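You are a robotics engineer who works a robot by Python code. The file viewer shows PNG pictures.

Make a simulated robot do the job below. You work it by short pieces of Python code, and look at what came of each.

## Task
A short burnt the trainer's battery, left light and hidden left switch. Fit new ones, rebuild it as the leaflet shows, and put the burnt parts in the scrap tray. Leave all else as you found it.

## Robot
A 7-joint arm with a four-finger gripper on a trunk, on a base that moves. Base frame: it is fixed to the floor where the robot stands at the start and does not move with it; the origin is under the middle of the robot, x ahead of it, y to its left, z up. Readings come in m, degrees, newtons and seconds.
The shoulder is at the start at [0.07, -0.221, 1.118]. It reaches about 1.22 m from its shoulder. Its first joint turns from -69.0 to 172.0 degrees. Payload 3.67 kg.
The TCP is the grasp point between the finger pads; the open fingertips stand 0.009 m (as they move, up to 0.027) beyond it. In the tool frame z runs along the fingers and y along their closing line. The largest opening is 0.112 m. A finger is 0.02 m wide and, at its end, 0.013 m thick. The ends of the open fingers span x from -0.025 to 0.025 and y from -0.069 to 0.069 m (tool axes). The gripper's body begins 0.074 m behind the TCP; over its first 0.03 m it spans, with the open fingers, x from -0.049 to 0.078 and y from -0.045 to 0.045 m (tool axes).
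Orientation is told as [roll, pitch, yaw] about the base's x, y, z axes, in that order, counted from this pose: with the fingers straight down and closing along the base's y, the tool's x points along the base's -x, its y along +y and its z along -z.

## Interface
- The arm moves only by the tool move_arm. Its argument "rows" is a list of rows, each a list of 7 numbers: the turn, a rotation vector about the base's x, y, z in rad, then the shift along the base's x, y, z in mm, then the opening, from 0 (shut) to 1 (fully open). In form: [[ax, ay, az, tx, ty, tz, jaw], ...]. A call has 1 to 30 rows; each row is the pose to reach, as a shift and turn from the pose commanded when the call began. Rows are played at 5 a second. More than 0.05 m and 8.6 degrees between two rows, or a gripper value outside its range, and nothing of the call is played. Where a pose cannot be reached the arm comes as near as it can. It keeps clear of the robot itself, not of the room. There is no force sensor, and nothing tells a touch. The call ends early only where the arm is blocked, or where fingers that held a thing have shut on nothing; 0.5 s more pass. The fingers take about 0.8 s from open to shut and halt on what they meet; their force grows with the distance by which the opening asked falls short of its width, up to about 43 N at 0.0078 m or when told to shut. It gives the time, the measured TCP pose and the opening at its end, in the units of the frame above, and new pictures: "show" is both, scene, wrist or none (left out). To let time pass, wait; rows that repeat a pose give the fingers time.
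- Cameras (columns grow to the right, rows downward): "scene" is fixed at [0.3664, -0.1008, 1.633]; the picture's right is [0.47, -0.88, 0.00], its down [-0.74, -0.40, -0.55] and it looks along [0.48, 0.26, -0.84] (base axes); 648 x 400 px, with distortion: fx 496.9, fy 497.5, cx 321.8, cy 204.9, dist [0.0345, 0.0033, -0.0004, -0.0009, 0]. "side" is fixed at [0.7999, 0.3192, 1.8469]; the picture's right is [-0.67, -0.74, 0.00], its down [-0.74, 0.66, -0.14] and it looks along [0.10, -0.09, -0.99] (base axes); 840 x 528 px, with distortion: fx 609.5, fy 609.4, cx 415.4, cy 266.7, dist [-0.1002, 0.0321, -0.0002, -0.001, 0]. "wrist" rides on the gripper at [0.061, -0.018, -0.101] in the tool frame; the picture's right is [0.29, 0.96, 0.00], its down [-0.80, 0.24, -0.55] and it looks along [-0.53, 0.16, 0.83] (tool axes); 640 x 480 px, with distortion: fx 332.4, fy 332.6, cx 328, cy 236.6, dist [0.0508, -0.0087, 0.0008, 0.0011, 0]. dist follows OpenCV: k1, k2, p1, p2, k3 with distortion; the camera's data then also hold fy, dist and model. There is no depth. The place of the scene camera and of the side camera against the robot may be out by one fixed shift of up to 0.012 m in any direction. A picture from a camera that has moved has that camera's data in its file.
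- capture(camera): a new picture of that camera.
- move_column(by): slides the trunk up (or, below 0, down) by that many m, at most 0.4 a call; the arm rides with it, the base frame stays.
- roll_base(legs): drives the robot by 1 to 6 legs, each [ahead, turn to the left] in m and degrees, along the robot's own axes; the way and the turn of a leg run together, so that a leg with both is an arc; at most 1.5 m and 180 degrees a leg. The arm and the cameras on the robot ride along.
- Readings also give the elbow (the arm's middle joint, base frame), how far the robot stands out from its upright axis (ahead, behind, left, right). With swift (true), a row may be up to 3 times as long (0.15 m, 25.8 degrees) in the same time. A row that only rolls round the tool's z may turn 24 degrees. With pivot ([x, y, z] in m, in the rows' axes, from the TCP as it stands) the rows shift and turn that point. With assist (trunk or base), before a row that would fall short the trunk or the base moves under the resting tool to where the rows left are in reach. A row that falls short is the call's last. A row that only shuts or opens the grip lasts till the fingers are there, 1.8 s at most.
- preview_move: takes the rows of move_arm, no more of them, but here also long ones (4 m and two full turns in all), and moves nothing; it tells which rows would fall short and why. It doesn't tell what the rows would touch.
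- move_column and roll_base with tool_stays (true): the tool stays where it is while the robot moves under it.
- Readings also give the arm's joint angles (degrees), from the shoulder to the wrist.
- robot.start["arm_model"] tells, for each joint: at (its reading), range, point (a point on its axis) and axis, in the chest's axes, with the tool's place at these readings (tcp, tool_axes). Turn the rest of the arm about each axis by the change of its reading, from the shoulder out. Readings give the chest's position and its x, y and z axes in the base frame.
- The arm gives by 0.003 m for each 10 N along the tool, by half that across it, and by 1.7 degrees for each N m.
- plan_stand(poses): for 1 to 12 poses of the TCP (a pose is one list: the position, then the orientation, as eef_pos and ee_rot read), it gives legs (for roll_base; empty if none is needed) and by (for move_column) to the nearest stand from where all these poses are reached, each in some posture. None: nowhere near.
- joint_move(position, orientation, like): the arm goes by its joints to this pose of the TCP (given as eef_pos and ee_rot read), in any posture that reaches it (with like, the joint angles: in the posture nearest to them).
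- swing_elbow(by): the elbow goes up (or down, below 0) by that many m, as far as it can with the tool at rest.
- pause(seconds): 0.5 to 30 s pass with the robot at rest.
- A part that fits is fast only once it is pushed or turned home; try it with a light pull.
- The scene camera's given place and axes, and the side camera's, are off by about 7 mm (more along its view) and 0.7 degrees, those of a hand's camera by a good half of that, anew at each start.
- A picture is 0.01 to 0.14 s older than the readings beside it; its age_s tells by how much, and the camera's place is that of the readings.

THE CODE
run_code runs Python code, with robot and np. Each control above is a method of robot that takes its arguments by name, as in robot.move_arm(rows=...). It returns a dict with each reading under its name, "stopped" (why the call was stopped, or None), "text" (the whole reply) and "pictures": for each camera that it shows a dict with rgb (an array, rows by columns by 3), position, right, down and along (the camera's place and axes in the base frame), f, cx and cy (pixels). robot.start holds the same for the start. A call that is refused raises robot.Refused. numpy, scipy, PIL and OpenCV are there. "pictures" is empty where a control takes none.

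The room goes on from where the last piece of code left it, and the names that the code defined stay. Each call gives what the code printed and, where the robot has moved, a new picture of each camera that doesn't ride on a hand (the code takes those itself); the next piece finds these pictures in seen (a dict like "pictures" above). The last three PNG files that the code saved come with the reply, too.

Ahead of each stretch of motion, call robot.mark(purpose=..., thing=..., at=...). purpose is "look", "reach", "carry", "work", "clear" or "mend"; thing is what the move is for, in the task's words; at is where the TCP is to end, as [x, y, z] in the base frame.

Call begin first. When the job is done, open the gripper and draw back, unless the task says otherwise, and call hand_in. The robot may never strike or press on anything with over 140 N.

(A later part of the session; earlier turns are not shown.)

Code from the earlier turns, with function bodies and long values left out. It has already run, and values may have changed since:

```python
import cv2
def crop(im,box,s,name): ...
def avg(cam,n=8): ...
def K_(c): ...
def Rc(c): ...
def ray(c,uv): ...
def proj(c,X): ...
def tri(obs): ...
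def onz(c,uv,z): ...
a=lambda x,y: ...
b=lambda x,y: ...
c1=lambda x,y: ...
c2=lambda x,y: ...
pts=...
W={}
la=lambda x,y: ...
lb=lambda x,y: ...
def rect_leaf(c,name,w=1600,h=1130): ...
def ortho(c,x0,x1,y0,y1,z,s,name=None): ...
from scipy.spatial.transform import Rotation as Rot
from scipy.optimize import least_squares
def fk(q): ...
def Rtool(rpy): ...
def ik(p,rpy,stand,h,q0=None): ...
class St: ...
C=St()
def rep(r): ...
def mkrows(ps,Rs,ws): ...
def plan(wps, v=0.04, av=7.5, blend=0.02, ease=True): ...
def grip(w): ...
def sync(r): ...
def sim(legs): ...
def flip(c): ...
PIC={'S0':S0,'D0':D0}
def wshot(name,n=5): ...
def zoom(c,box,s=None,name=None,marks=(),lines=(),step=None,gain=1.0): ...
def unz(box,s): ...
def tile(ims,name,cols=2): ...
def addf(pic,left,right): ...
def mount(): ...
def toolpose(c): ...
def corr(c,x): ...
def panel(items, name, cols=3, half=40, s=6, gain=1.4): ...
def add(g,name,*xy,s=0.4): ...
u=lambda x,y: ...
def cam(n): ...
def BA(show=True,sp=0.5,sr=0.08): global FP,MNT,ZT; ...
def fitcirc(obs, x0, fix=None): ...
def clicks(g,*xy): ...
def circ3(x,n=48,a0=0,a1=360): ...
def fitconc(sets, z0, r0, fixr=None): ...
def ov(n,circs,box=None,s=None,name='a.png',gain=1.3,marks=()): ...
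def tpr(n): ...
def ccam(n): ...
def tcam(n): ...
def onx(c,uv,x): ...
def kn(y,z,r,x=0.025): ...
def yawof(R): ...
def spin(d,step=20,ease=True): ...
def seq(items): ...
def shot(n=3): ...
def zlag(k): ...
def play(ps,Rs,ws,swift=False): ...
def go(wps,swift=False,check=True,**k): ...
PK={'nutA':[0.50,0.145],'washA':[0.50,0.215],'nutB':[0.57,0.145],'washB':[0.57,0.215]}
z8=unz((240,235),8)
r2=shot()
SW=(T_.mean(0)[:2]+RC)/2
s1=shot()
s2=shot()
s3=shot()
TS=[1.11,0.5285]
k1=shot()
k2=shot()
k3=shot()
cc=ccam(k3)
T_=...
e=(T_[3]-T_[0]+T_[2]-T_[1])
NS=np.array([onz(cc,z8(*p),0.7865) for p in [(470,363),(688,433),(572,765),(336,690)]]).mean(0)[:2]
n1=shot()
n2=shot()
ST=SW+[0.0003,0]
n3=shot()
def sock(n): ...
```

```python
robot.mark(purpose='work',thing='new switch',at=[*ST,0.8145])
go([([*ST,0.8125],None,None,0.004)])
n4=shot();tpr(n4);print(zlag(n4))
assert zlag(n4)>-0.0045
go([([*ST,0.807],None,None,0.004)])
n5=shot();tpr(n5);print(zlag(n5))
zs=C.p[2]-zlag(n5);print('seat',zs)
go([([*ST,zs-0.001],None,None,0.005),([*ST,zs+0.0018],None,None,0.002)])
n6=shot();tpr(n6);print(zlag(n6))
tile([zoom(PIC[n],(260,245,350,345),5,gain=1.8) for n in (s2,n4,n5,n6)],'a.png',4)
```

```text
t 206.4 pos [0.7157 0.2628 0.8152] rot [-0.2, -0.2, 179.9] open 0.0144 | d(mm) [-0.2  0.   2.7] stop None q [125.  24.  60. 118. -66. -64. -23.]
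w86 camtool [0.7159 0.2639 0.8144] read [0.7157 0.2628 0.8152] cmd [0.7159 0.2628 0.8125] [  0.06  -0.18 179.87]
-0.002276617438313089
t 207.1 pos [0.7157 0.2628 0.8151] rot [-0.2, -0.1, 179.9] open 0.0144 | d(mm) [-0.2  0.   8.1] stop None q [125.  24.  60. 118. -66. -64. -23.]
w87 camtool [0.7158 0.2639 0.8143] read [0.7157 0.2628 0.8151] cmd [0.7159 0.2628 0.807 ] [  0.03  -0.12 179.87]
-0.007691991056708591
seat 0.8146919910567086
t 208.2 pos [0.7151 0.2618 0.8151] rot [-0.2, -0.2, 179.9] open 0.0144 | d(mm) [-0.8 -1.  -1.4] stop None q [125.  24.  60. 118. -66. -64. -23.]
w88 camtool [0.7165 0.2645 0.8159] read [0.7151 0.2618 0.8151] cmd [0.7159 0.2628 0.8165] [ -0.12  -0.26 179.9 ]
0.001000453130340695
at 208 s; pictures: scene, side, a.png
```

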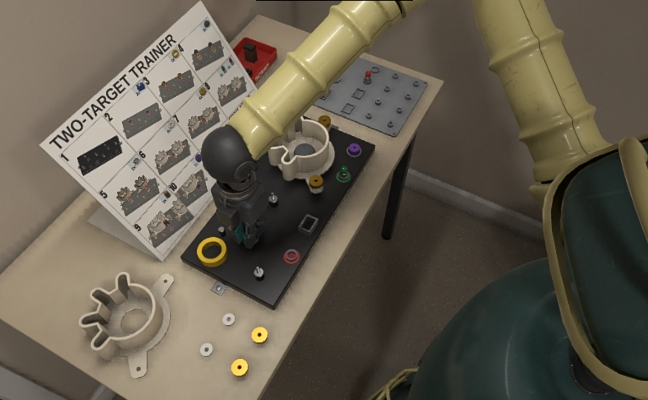

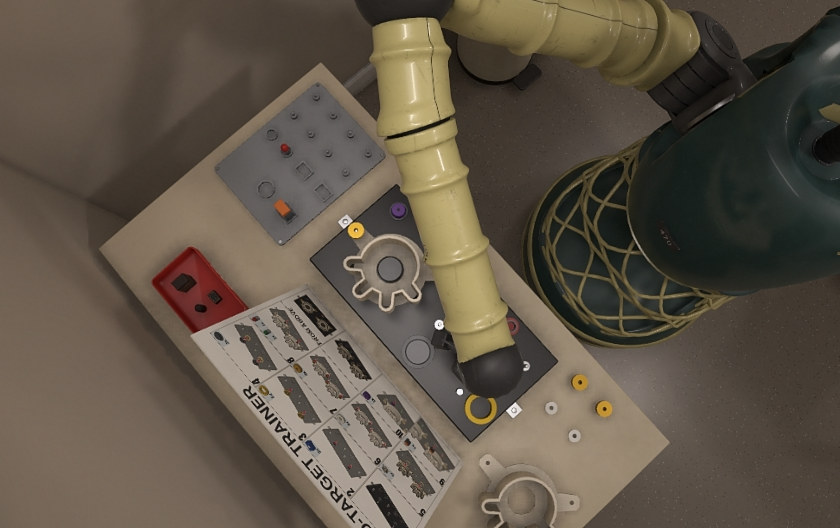

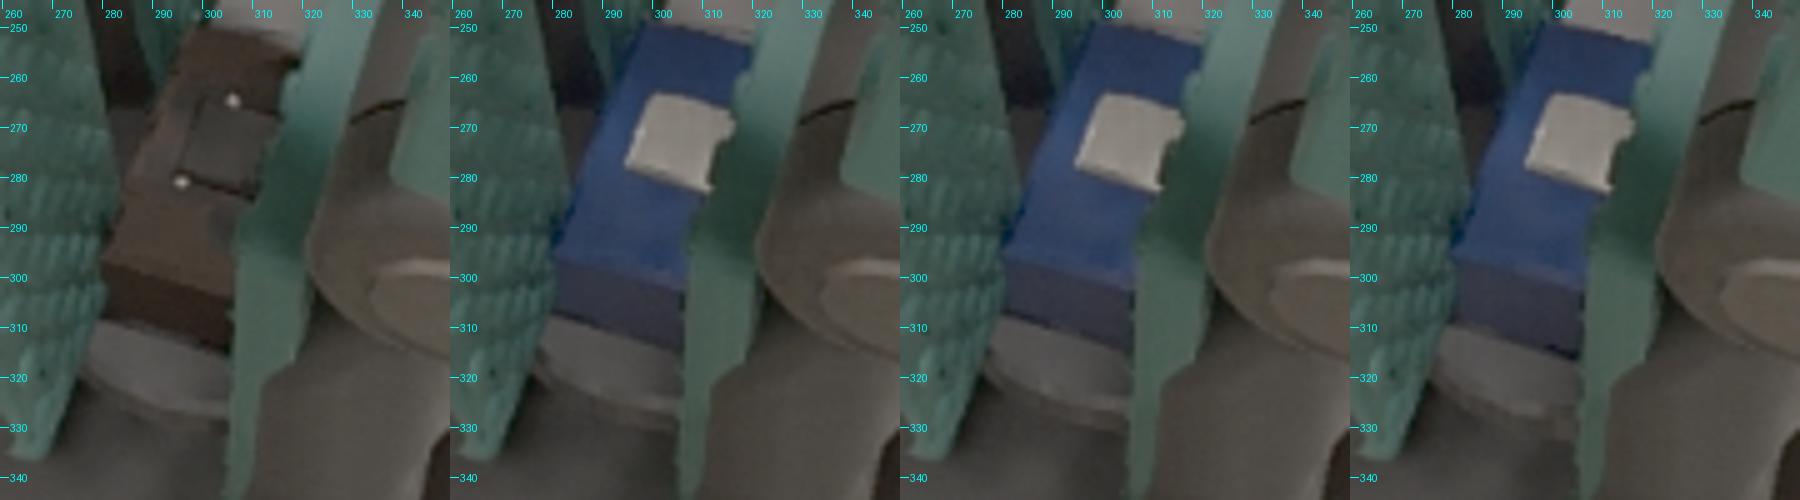

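```python
tile([zoom(PIC[n],(0,0,640,480),2,gain=1.5) for n in (s2,n5)],'a.png',1)
```

```text
at 208 s; pictures: a.png
```

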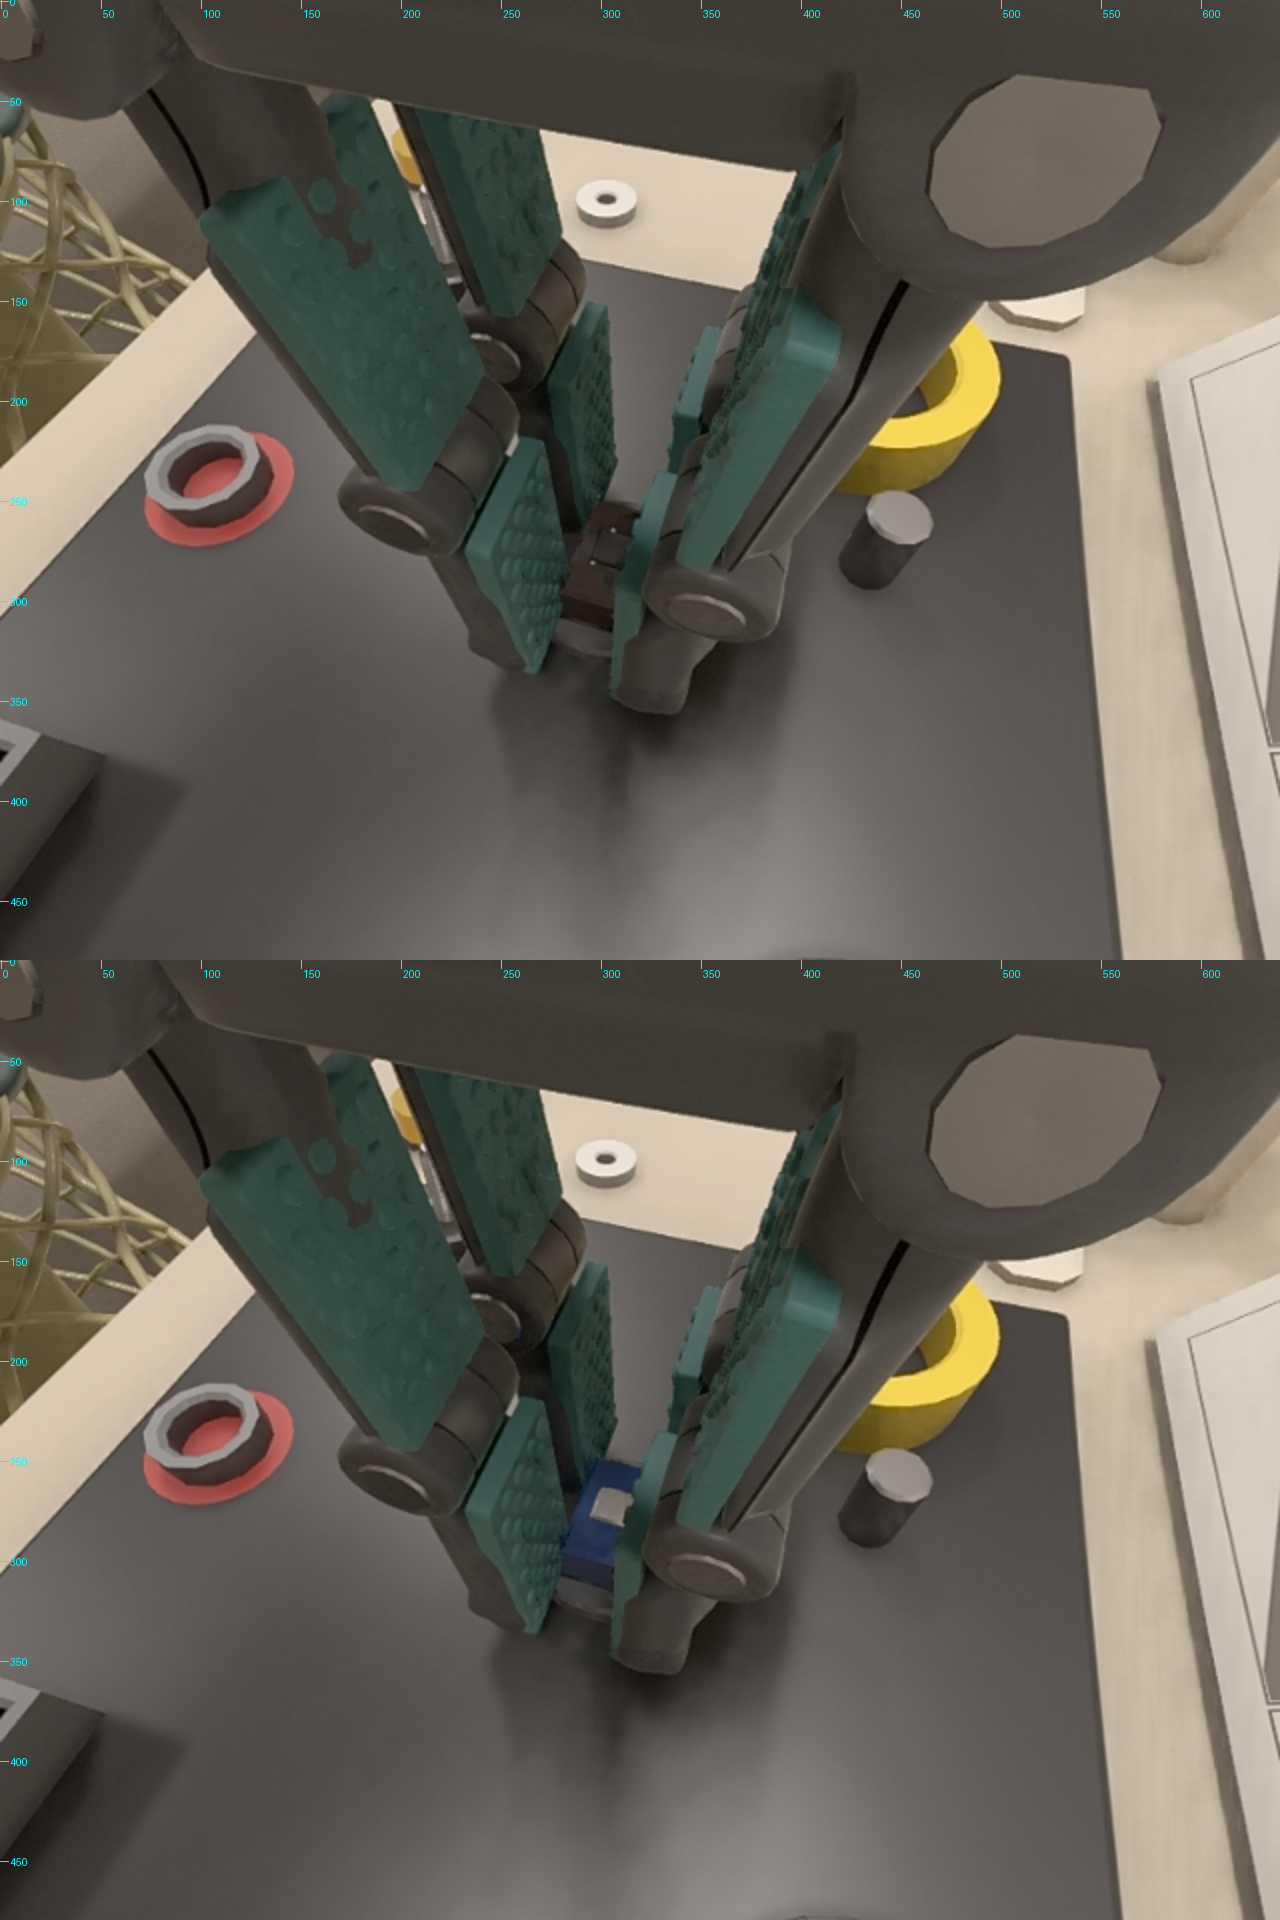

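View /workdir/runs/start0/a.png

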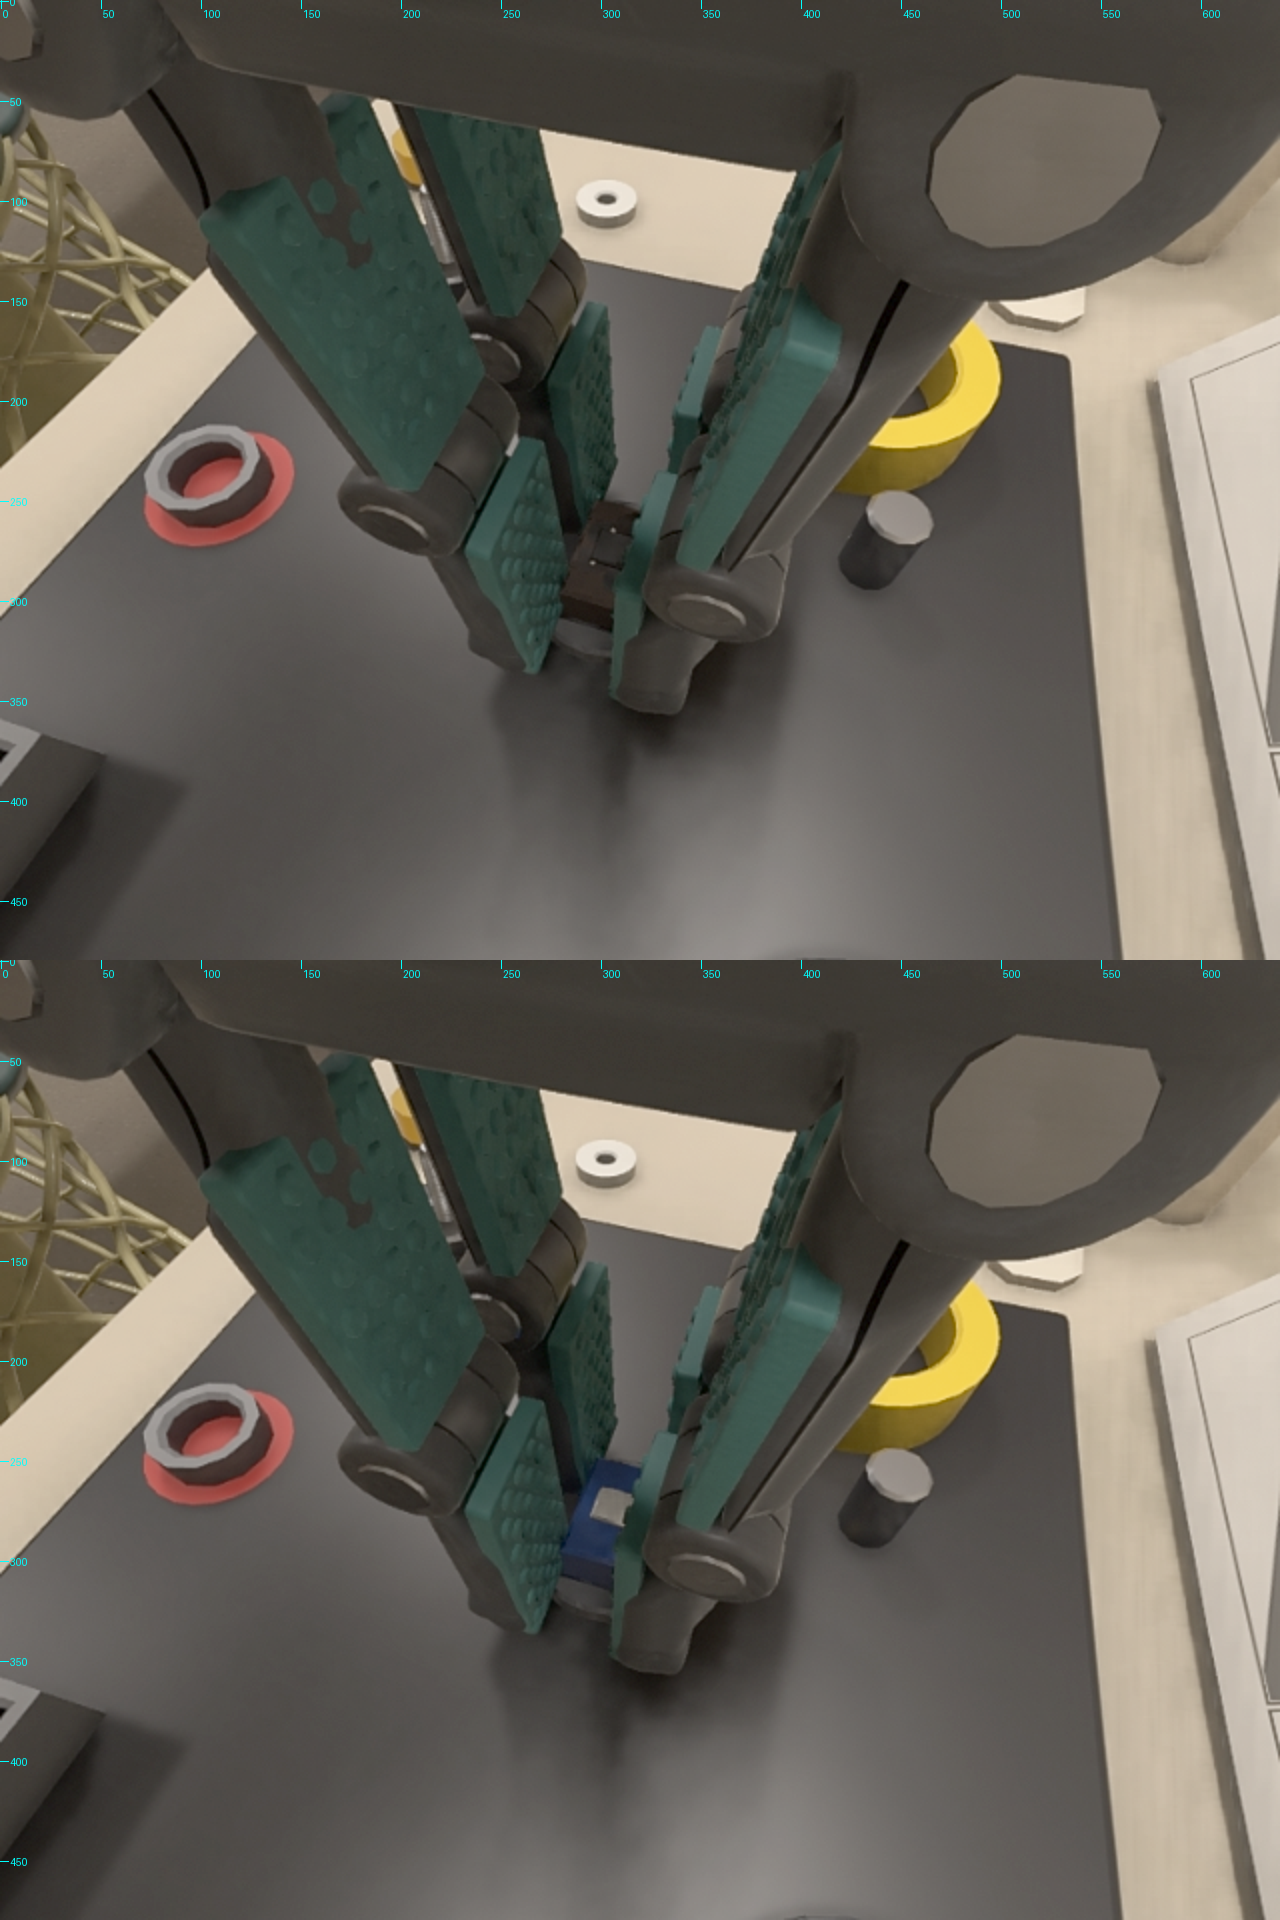

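```python
def gmask(op):
    m=np.full((480,640),255,np.uint8);e=max(0,op-0.014)*1000
    cv2.fillPoly(m,[np.array([(0,0),(640,0),(640,110),(580,150),(500,165),(405+e*2,280),(400+e*2,325),(355+e*1.4,375),(300,375),(225-e,345),(205-e*1.5,290),(160-e*1.8,265),(90-e*.8,130),(50,70),(0,70)],np.int32)],0)
    cv2.fillPoly(m,[np.array([(280,75),(385,93),(365,140),(300,135)],np.int32)],255);return m
def reg(a_,b_,z=0.79,verbose=True):
    A,B=[cv2.GaussianBlur(cv2.cvtColor(PIC[n]['rgb'],cv2.COLOR_RGB2GRAY),(0,0),0.7) for n in (a_,b_)]
    m=gmask(max(PIC[a_]['op'],PIC[b_]['op']));B=np.clip(B*(A[m>0].mean()/B[m>0].mean()),0,255).astype(np.uint8)
    p=cv2.goodFeaturesToTrack(A,400,0.004,7,mask=m,blockSize=7)
    c=ccam(a_);X=np.array([onz(c,q[0],z) for q in p]);ok=(X[:,1]>0.125)&(X[:,0]>0.42)&(X[:,0]<1.3)&(X[:,1]<0.42);p=p[ok];X=X[ok]
    q,st,_=cv2.calcOpticalFlowPyrLK(A,B,p,None,winSize=(15,15),maxLevel=2,criteria=(3,50,0.001));ok=st[:,0]>0;X=X[ok];q=q[ok,0]
    T=PIC[a_]['cmd'][0]
    def f(x):
        Y=(X-T-x[:3]/1000)@Rot.from_rotvec(np.radians(x[3:])).as_matrix()+T;return (proj(c,Y)-q).ravel()
    s=least_squares(f,np.zeros(6),loss='soft_l1',f_scale=0.2);s=least_squares(f,s.x,loss='cauchy',f_scale=0.15)
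    if verbose: print(a_,'->',b_,'moved mm',s.x[:3].round(2),'deg',s.x[3:].round(2),'cmd',((PIC[b_]['cmd'][0]-T)*1000).round(1),'n',len(X),'med',np.median(np.abs(s.fun)).round(2))
    return s.x
for a_,b_ in [(s1,s2),(s2,s3),(s2,n3),(s2,n4),(s2,n5),(s2,n6),(n5,n6)]: reg(a_,b_)
reg('w10','w11');reg(n1,n2,0.775);reg('w39','w40',0.81);reg('w53','w54',0.77);
```

```text
w75 -> w76 moved mm [ 0.24 -0.17 -0.32] deg [ 0.11  0.1  -0.11] cmd [0. 0. 0.] n 59 med 0.11
w76 -> w77 moved mm [-0.5  -0.36  6.75] deg [ 0.32 -0.72  0.08] cmd [0. 0. 6.] n 66 med 0.29
w76 -> w85 moved mm [-0.08  0.81  9.73] deg [-0.31  0.17  0.32] cmd [0.3 0.  9.5] n 64 med 0.63
w76 -> w86 moved mm [ 0.47  0.11 -0.22] deg [-0.01  0.32 -0.07] cmd [ 0.3  0.  -2. ] n 69 med 0.09
w76 -> w87 moved mm [ 0.43  0.11 -0.31] deg [ 0.04  0.24 -0.07] cmd [ 0.3  0.  -7.5] n 69 med 0.11
w76 -> w88 moved mm [ 0.02 -0.14  1.  ] deg [ 0.13  0.16 -0.05] cmd [0.3 0.  2. ] n 69 med 0.1
w87 -> w88 moved mm [-0.35 -0.38  1.17] deg [ 0.16 -0.04 -0.04] cmd [0.  0.  9.5] n 72 med 0.19
w10 -> w11 moved mm [ 0.66 -0.36  0.33] deg [-0.02 -0.1  -0.07] cmd [0. 0. 0.] n 67 med 0.15
w83 -> w84 moved mm [-0.08  0.22  0.37] deg [0.01 0.07 0.01] cmd [0. 0. 0.] n 51 med 0.06
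w39 -> w40 moved mm [ 0.25  0.05 -0.09] deg [-0.02  0.05 -0.02] cmd [0. 0. 0.] n 227 med 0.25
w53 -> w54 moved mm [0.1  0.06 0.43] deg [ 0.05 -0.07  0.02] cmd [0. 0. 0.] n 30 med 0.12
at 208 s; pictures: none, as the robot has not moved
```

```python
robot.mark(purpose='work',thing='new switch',at=[*ST,0.8175])
seq([('z',0.8148),('w',0.020),('z',0.8175),('w',0)])
n7=shot()
go([([*ST,0.829],None,None,0.007),([*ST,0.8155],None,None,0.005),([*ST,0.804],None,None,0.004)])
n8=shot();tpr(n8);print(zlag(n8));x=reg(n7,n8)
zs=0.8175+x[2]/1000;print('seat',zs)
go([([*ST,zs-0.002],None,None,0.006),([*ST,zs+0.0012],None,None,0.002)])
n9=shot();tpr(n9);reg(n8,n9)
tile([zoom(PIC[n],(260,245,350,345),5,gain=1.8) for n in (n5,n7,n8,n9)],'a.png',4)
```

```text
t 209.5 pos [0.7171 0.2631 0.8166] rot [-0.2, -0.2, 179.9] open 0.0139 | d(mm) [ 1.2  0.3 -0.9] stop None q [125.  24.  60. 118. -66. -64. -23.]
   yaw lag 0.1
t 211.4 pos [0.7163 0.2615 0.815 ] rot [-0.3, -0.1, 179.9] open 0.0139 | d(mm) [ 0.4 -1.3 11. ] stop None q [125.  24.  60. 118. -67. -64. -23.]
w90 camtool [0.7167 0.2643 0.8139] read [0.7163 0.2615 0.815 ] cmd [0.7159 0.2628 0.804 ] [ -0.23  -0.12 179.92]
-0.01045114718672946
w89 -> w90 moved mm [ 0.11 -0.31 -2.75] deg [ 0.13  0.14 -0.06] cmd [  0.    0.  -13.5] n 68 med 0.16
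seat 0.8147518934989144
t 212.5 pos [0.7163 0.2616 0.815 ] rot [-0.1, -0.1, 179.9] open 0.0139 | d(mm) [ 0.4 -1.2 -1. ] stop None q [125.  24.  60. 118. -66. -64. -23.]
w91 camtool [0.7169 0.2635 0.8149] read [0.7163 0.2616 0.815 ] cmd [0.7159 0.2628 0.816 ] [  0.01  -0.07 179.87]
w90 -> w91 moved mm [-0.02  0.19  0.05] deg [-0.28 -0.    0.03] cmd [ 0.  0. 12.] n 85 med 0.13
at 213 s; pictures: scene, side, a.png
```

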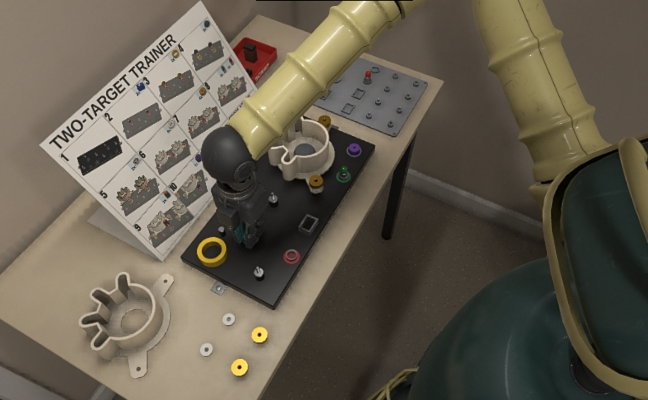

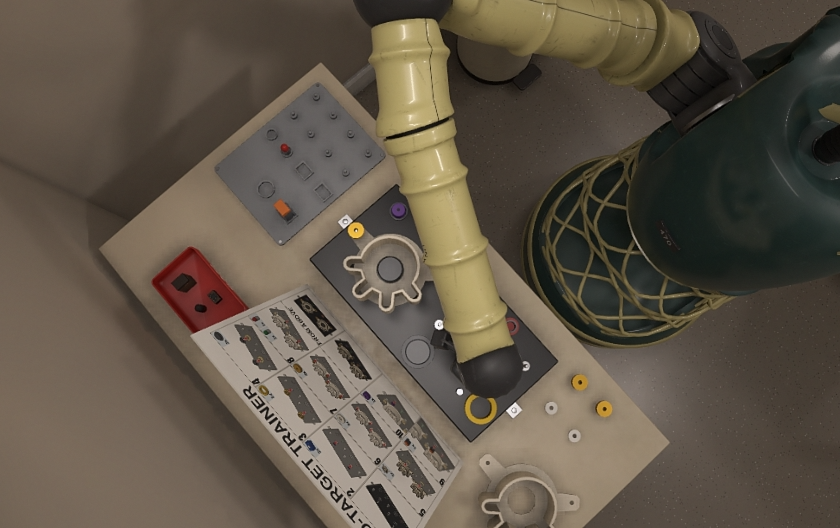

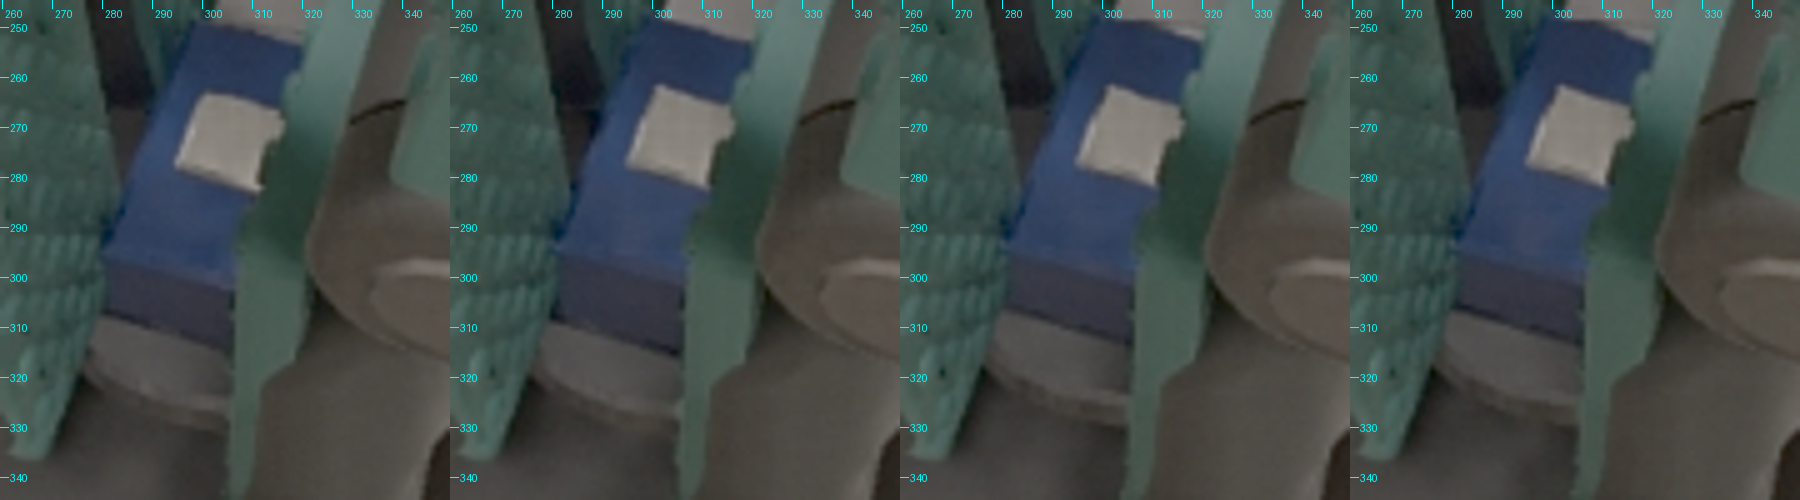

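```python
seq([('z',zs+0.0026)])
n10=shot();tpr(n10);reg(n8,n10);reg(n5,n8)
tile([zoom(PIC[n],(260,245,350,345),5,gain=1.8) for n in (n8,n10)],'a.png',2)
```

```text
t 212.8 pos [0.7163 0.2616 0.815 ] rot [-0.2, -0.1, 179.9] open 0.0139 | d(mm) [ 0.4 -1.2 -2.4] stop None q [125.  24.  60. 118. -66. -64. -23.]
   yaw lag 0.1
w92 camtool [0.7169 0.2634 0.815 ] read [0.7163 0.2616 0.815 ] cmd [0.7159 0.2628 0.8174] [ -0.06  -0.12 179.87]
w90 -> w92 moved mm [0.   0.13 0.03] deg [-0.22  0.05  0.01] cmd [ 0.   0.  13.4] n 85 med 0.1
w87 -> w90 moved mm [ 0.46 -0.25  0.06] deg [ 0.18 -0.02 -0.05] cmd [ 0.  0. -3.] n 72 med 0.11
at 213 s; pictures: scene, side, a.png
```

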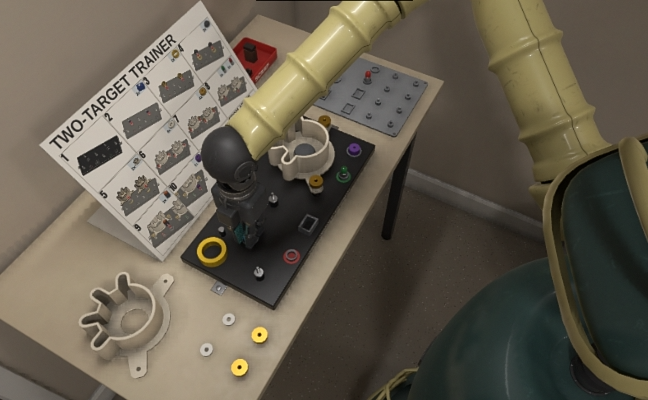

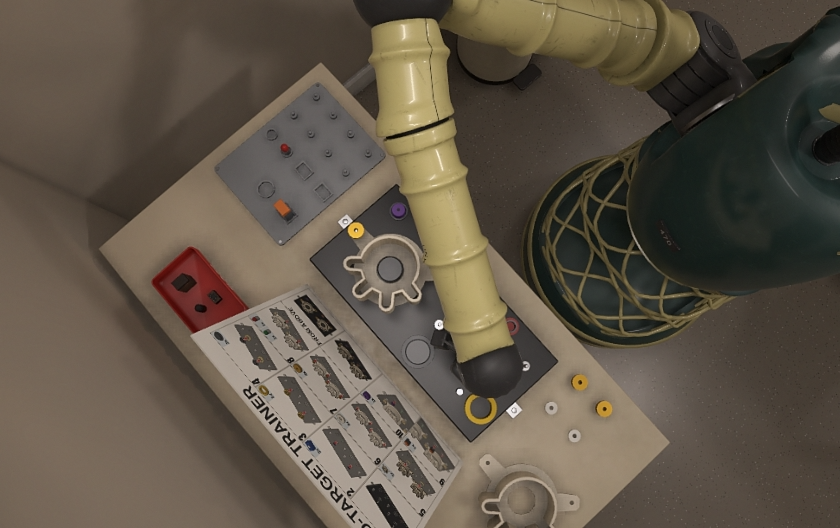

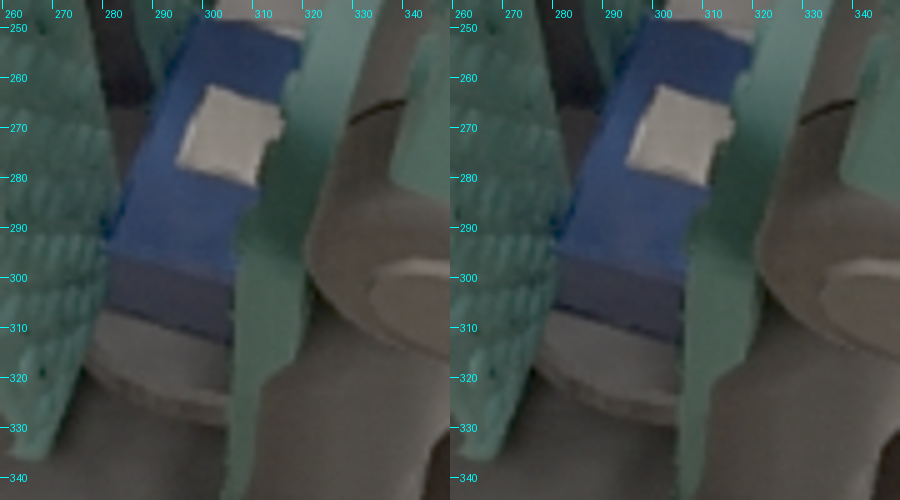

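```python
r=robot.pause(seconds=0.5);rep(r)
n11=shot();tpr(n11);reg(n8,n11);
```

```text
t 213.3 pos [0.7163 0.2616 0.815 ] rot [-0.2, -0.2, 179.8] open 0.0139 | d(mm) [ 0.4 -1.2 -2.4] stop None q [125.  24.  60. 118. -66. -64. -23.]
w93 camtool [0.7169 0.2635 0.815 ] read [0.7163 0.2616 0.815 ] cmd [0.7159 0.2628 0.8174] [ -0.06  -0.12 179.85]
w90 -> w93 moved mm [-0.    0.12  0.03] deg [-0.19  0.07 -0.  ] cmd [ 0.   0.  13.4] n 85 med 0.08
at 213 s; pictures: scene, side
```

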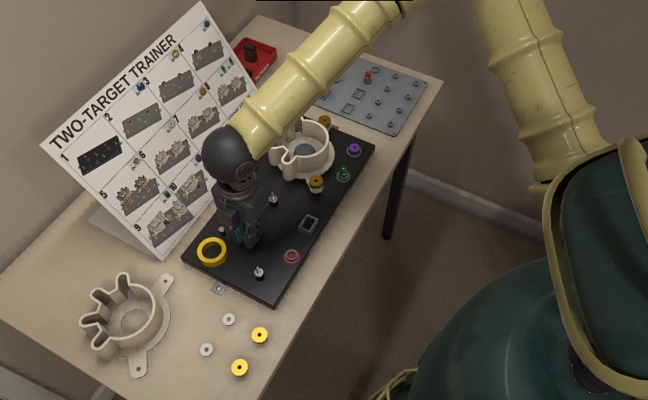

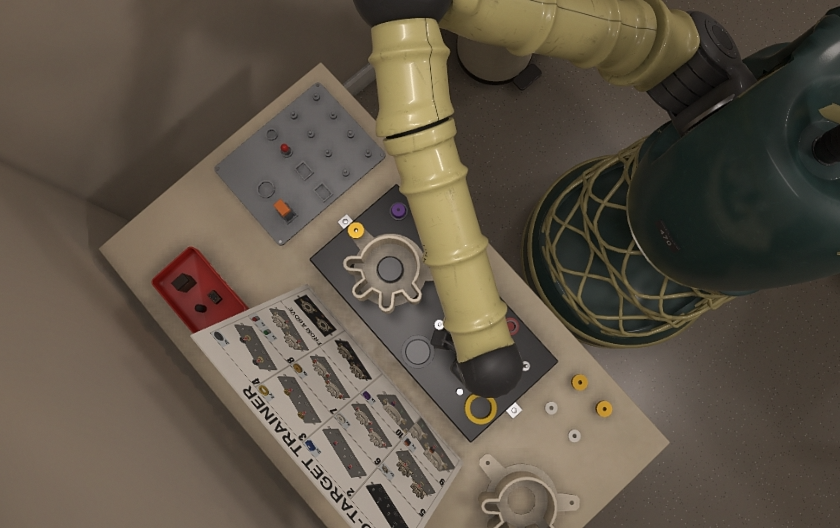

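```python
p=C.p+[0.0007,-0.0001,0.0003]
play([p,p],[C.R,C.R],[0,0])
n12=shot();tpr(n12);reg(n8,n12);
```

```text
t 213.8 pos [0.7152 0.2626 0.8185] rot [-0.2, -0.2, 179.9] open 0.0139 | d(mm) [-1.4 -0.1  0.8] stop None q [125.  24.  60. 118. -66. -64. -23.]
w94 camtool [0.7151 0.2642 0.8186] read [0.7152 0.2626 0.8185] cmd [0.7166 0.2627 0.8177] [ -0.04  -0.24 179.83]
w90 -> w94 moved mm [-0.74 -0.31  3.39] deg [-0.01 -0.34  0.07] cmd [ 0.7 -0.1 13.7] n 85 med 0.39
at 214 s; pictures: scene, side
```

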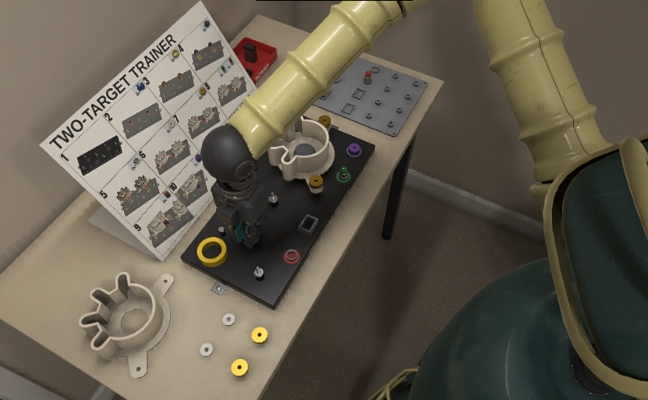

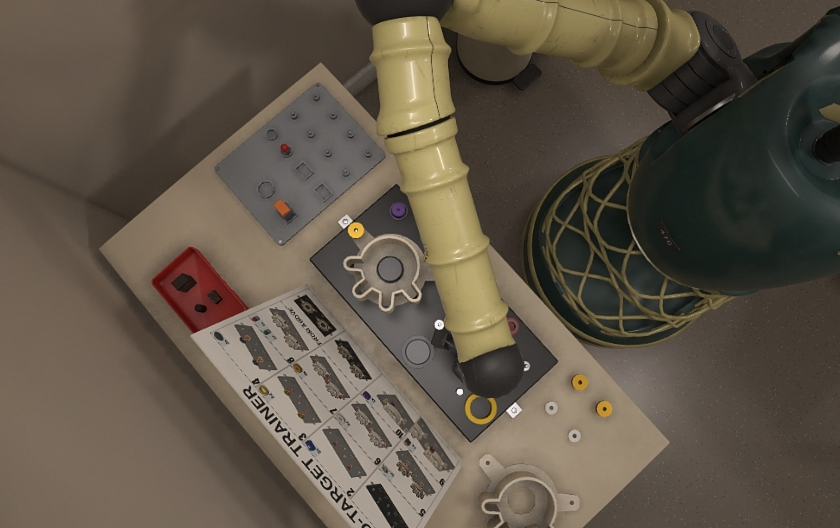

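```python
robot.mark(purpose='work',thing='new switch',at=[*SW,0.8175])
go([([0.7164,0.2627,0.8148],None,None,0.003)])
grip(0.021)
ST=SW+[0.0001,-0.0001]
go([([*ST,0.818],None,None,0.002)])
n13=shot();reg(s2,n13)
grip(0)
n14=shot();reg(s2,n14)
go([([*ST,0.829],None,None,0.007),([*ST,0.8165],None,None,0.005),([*ST,0.807],None,None,0.004)])
n15=shot();tpr(n15);x=reg(s2,n15)
zs=0.8145+x[2]/1000;print('seat',zs)
tile([zoom(PIC[n],(260,245,350,345),5,gain=1.8) for n in (s1,n13,n14,n15)],'a.png',4)
```

```text
t 214.5 pos [0.7171 0.2621 0.8142] rot [-0.2, -0.2, 179.9] open 0.0139 | d(mm) [ 0.7 -0.6 -0.6] stop None q [125.  24.  60. 118. -66. -64. -23.]
t 215.0 pos [0.7163 0.2615 0.8147] rot [-0.3, -0.2, 179.9] open 0.0211 | d(mm) [-0.1 -1.2 -0.1] stop None q [125.  24.  60. 118. -66. -64. -23.]
t 215.9 pos [0.7148 0.2621 0.819 ] rot [-0.2, -0.2, 179.9] open 0.0211 | d(mm) [-0.9 -0.6  1. ] stop None q [125.  24.  60. 118. -66. -64. -23.]
w76 -> w95 moved mm [-0.34  0.06  3.49] deg [-0.09  0.29 -0.03] cmd [ 0.1 -0.1  3.5] n 64 med 0.34
t 216.5 pos [0.715  0.2623 0.8189] rot [-0.2, -0.2, 179.9] open 0.0143 | d(mm) [-0.7 -0.4  0.9] stop None q [125.  24.  60. 118. -66. -64. -23.]
w76 -> w96 moved mm [-0.31 -0.04  3.77] deg [ 0.15 -0.1   0.03] cmd [ 0.1 -0.1  3.5] n 68 med 0.22
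t 218.3 pos [0.715  0.2622 0.8189] rot [-0.2, -0.3, 179.9] open 0.0143 | d(mm) [-0.7 -0.5 11.9] stop None q [125.  24.  60. 118. -66. -64. -23.]
w97 camtool [0.7154 0.2647 0.8202] read [0.715  0.2622 0.8189] cmd [0.7157 0.2627 0.807 ] [ -0.26  -0.19 179.85]
w76 -> w97 moved mm [-0.44 -0.11  3.67] deg [ 0.34 -0.19  0.03] cmd [ 0.1 -0.1 -7.5] n 68 med 0.24
seat 0.8181742153176841
at 218 s; pictures: scene, side, a.png
```

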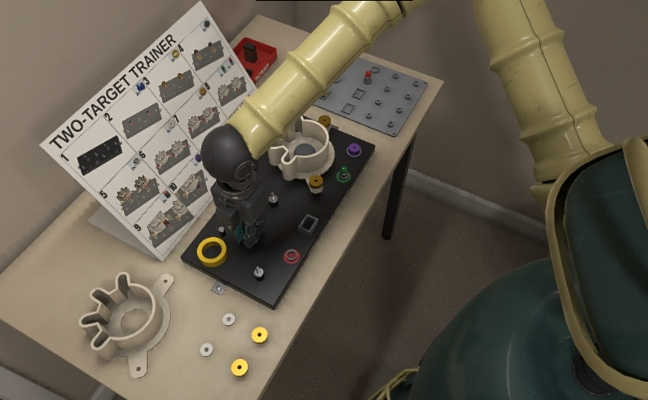

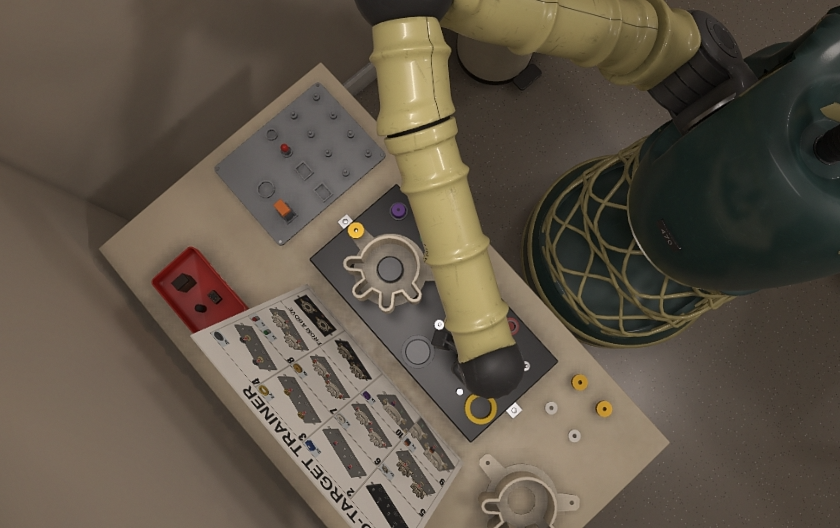

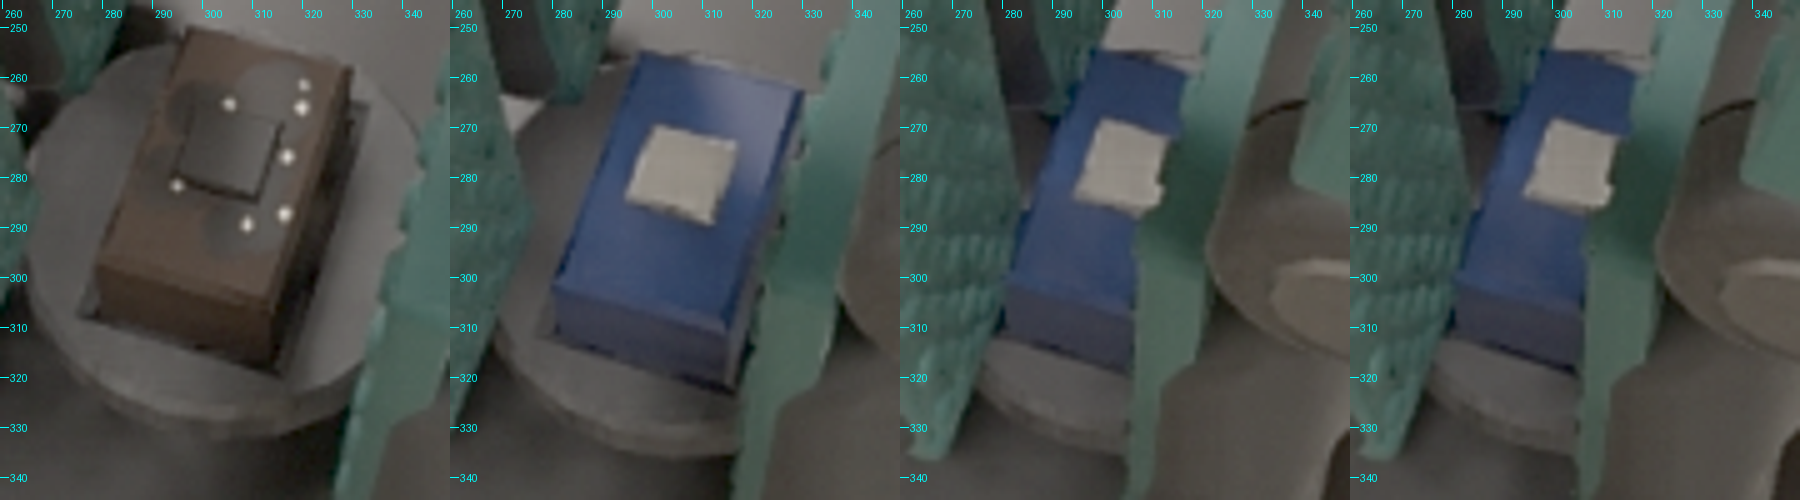

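```python
def pull(zs,d=0.0013,hold=4):
    zz_=[(C.p[2]+zs)/2,zs-0.001,zs+d*0.5]+[zs+d]*hold
    return play([np.array([*C.p[:2],z]) for z in zz_],[C.R]*len(zz_),[C.w]*len(zz_))
pull(zs)
n16=shot();reg(n15,n16);
```

```text
t 219.8 pos [0.7151 0.2623 0.8189] rot [-0.1, -0.4, 179.9] open 0.0143 | d(mm) [-0.6 -0.4 -0.6] stop None q [125.  24.  60. 118. -66. -64. -23.]
w97 -> w98 moved mm [0.06 0.14 0.01] deg [-0.15  0.19  0.03] cmd [ 0.   0.  12.5] n 86 med 0.08
at 220 s; pictures: scene, side
```

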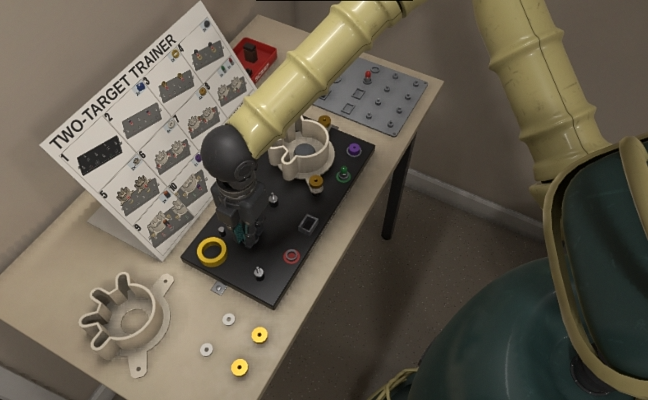

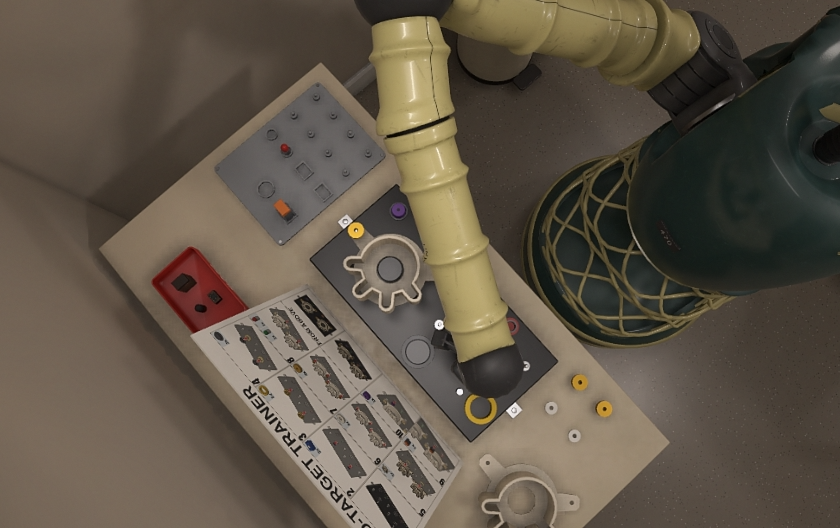

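```python
robot.mark(purpose='clear',thing='new switch',at=[*ST,0.845])
grip(0.028)
n17=shot();reg(n16,n17);
tile([zoom(PIC[n],(260,245,350,345),6,gain=1.8) for n in (s1,n13,n17)],'a.png',3)
```

```text
t 220.5 pos [0.7143 0.2626 0.8197] rot [0.3, 0.0, 179.9] open 0.0282 | d(mm) [-1.4 -0.1  0.2] stop None q [125.  24.  60. 118. -66. -65. -23.]
w98 -> w99 moved mm [-0.08  0.15  1.15] deg [-0.49 -0.16 -0.03] cmd [0. 0. 0.] n 61 med 0.2
at 221 s; pictures: scene, side, a.png
```

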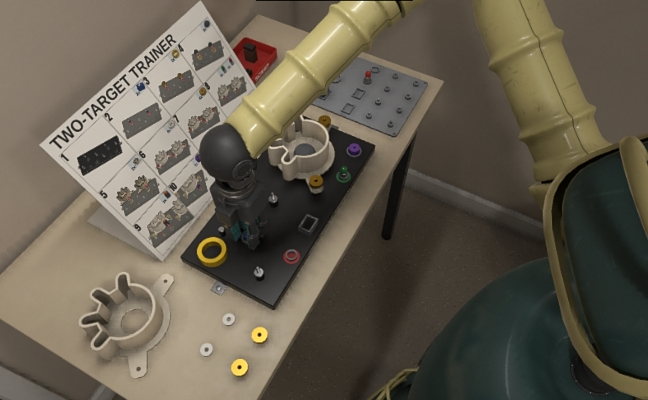

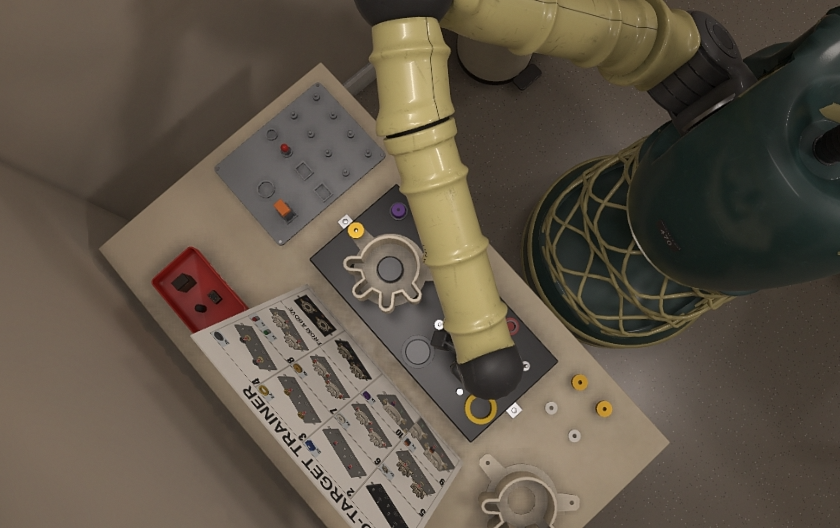

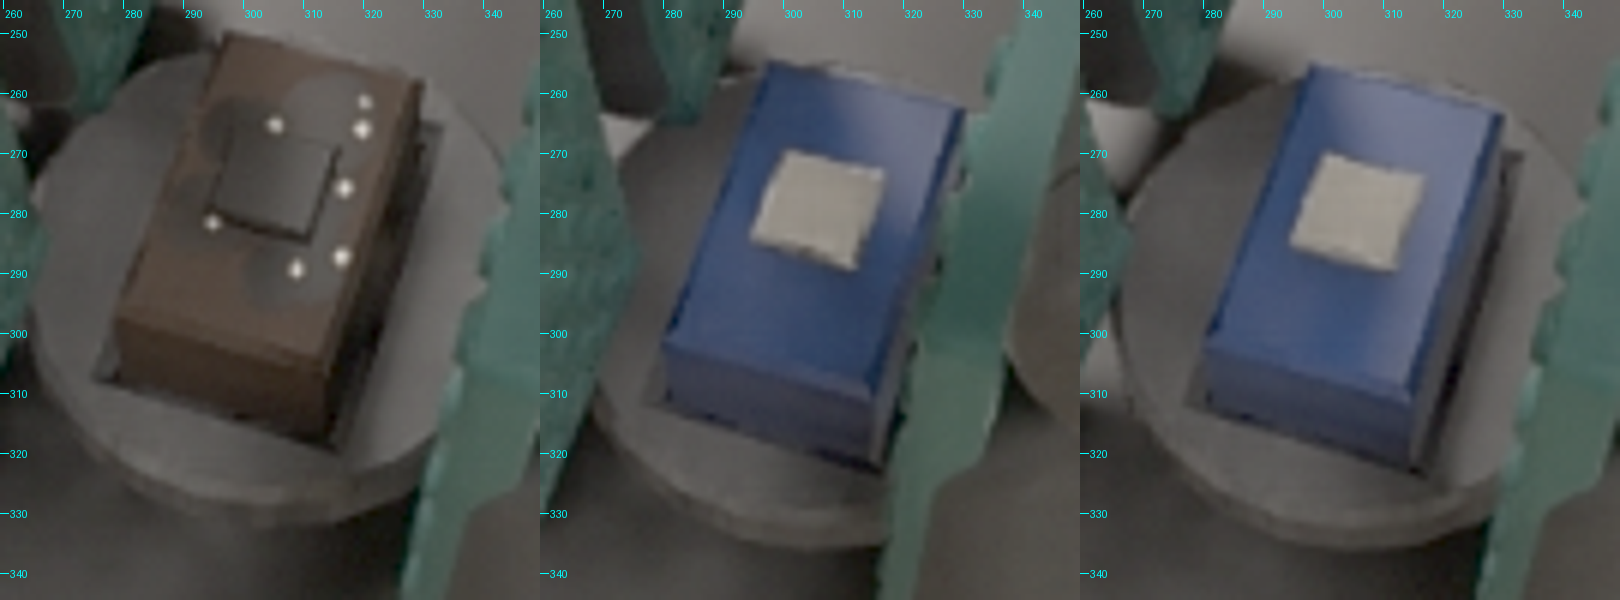

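```python
robot.mark(purpose='reach',thing='left ring',at=[*PK['ring'],0.813])
go([([*ST,0.835],None,0.036,0.015),([0.70,0.273,0.845],[0,0,180],0.05,0.02),([0.662,0.298,0.845],None,0.063,0.025),([*PK['ring'],0.835],None,0.063,0.015),([*PK['ring'],0.813],None,0.063,0.012)])
k0=shot()
grip(0)
k1=shot()
assert 0.051<C.last['opening']<0.055
RT=np.array([0.7156,0.2627])
robot.mark(purpose='carry',thing='left ring',at=[*RT,0.813])
go([([*PK['ring'],0.838],None,None,0.015),([0.66,0.297,0.849],None,None,0.02),([0.705,0.267,0.849],None,None,0.025),([*RT,0.84],None,None,0.012),([*RT,0.824],None,None,0.008)])
k2=shot();reg(r2,k2)
tile([zoom(PIC[n],(200,200,410,410),3,gain=1.3) for n in (k0,k1,k2)],'a.png',3)
```

```text
t 222.6 pos [0.6523 0.3046 0.8125] rot [0.2, 0.0, 179.9] open 0.0624 | d(mm) [ 0.3 -0.4 -0.5] stop None q [122.  16.  62. 110. -64. -65. -23.]
t 223.7 pos [0.6527 0.3047 0.8125] rot [0.2, 0.0, 179.9] open 0.0529 | d(mm) [ 0.7 -0.3 -0.5] stop None q [122.  16.  62. 110. -64. -65. -23.]
t 226.0 pos [0.716  0.2629 0.8236] rot [0.2, 0.0, 179.9] open 0.0529 | d(mm) [ 0.4  0.2 -0.4] stop None q [126.  24.  60. 118. -65. -65. -23.]
w70 -> w102 moved mm [-0.36 -1.58 10.77] deg [ 0.05 -0.33 -0.42] cmd [-0.6 -0.1 12. ] n 28 med 1.1
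at 226 s; pictures: scene, side, a.png
```

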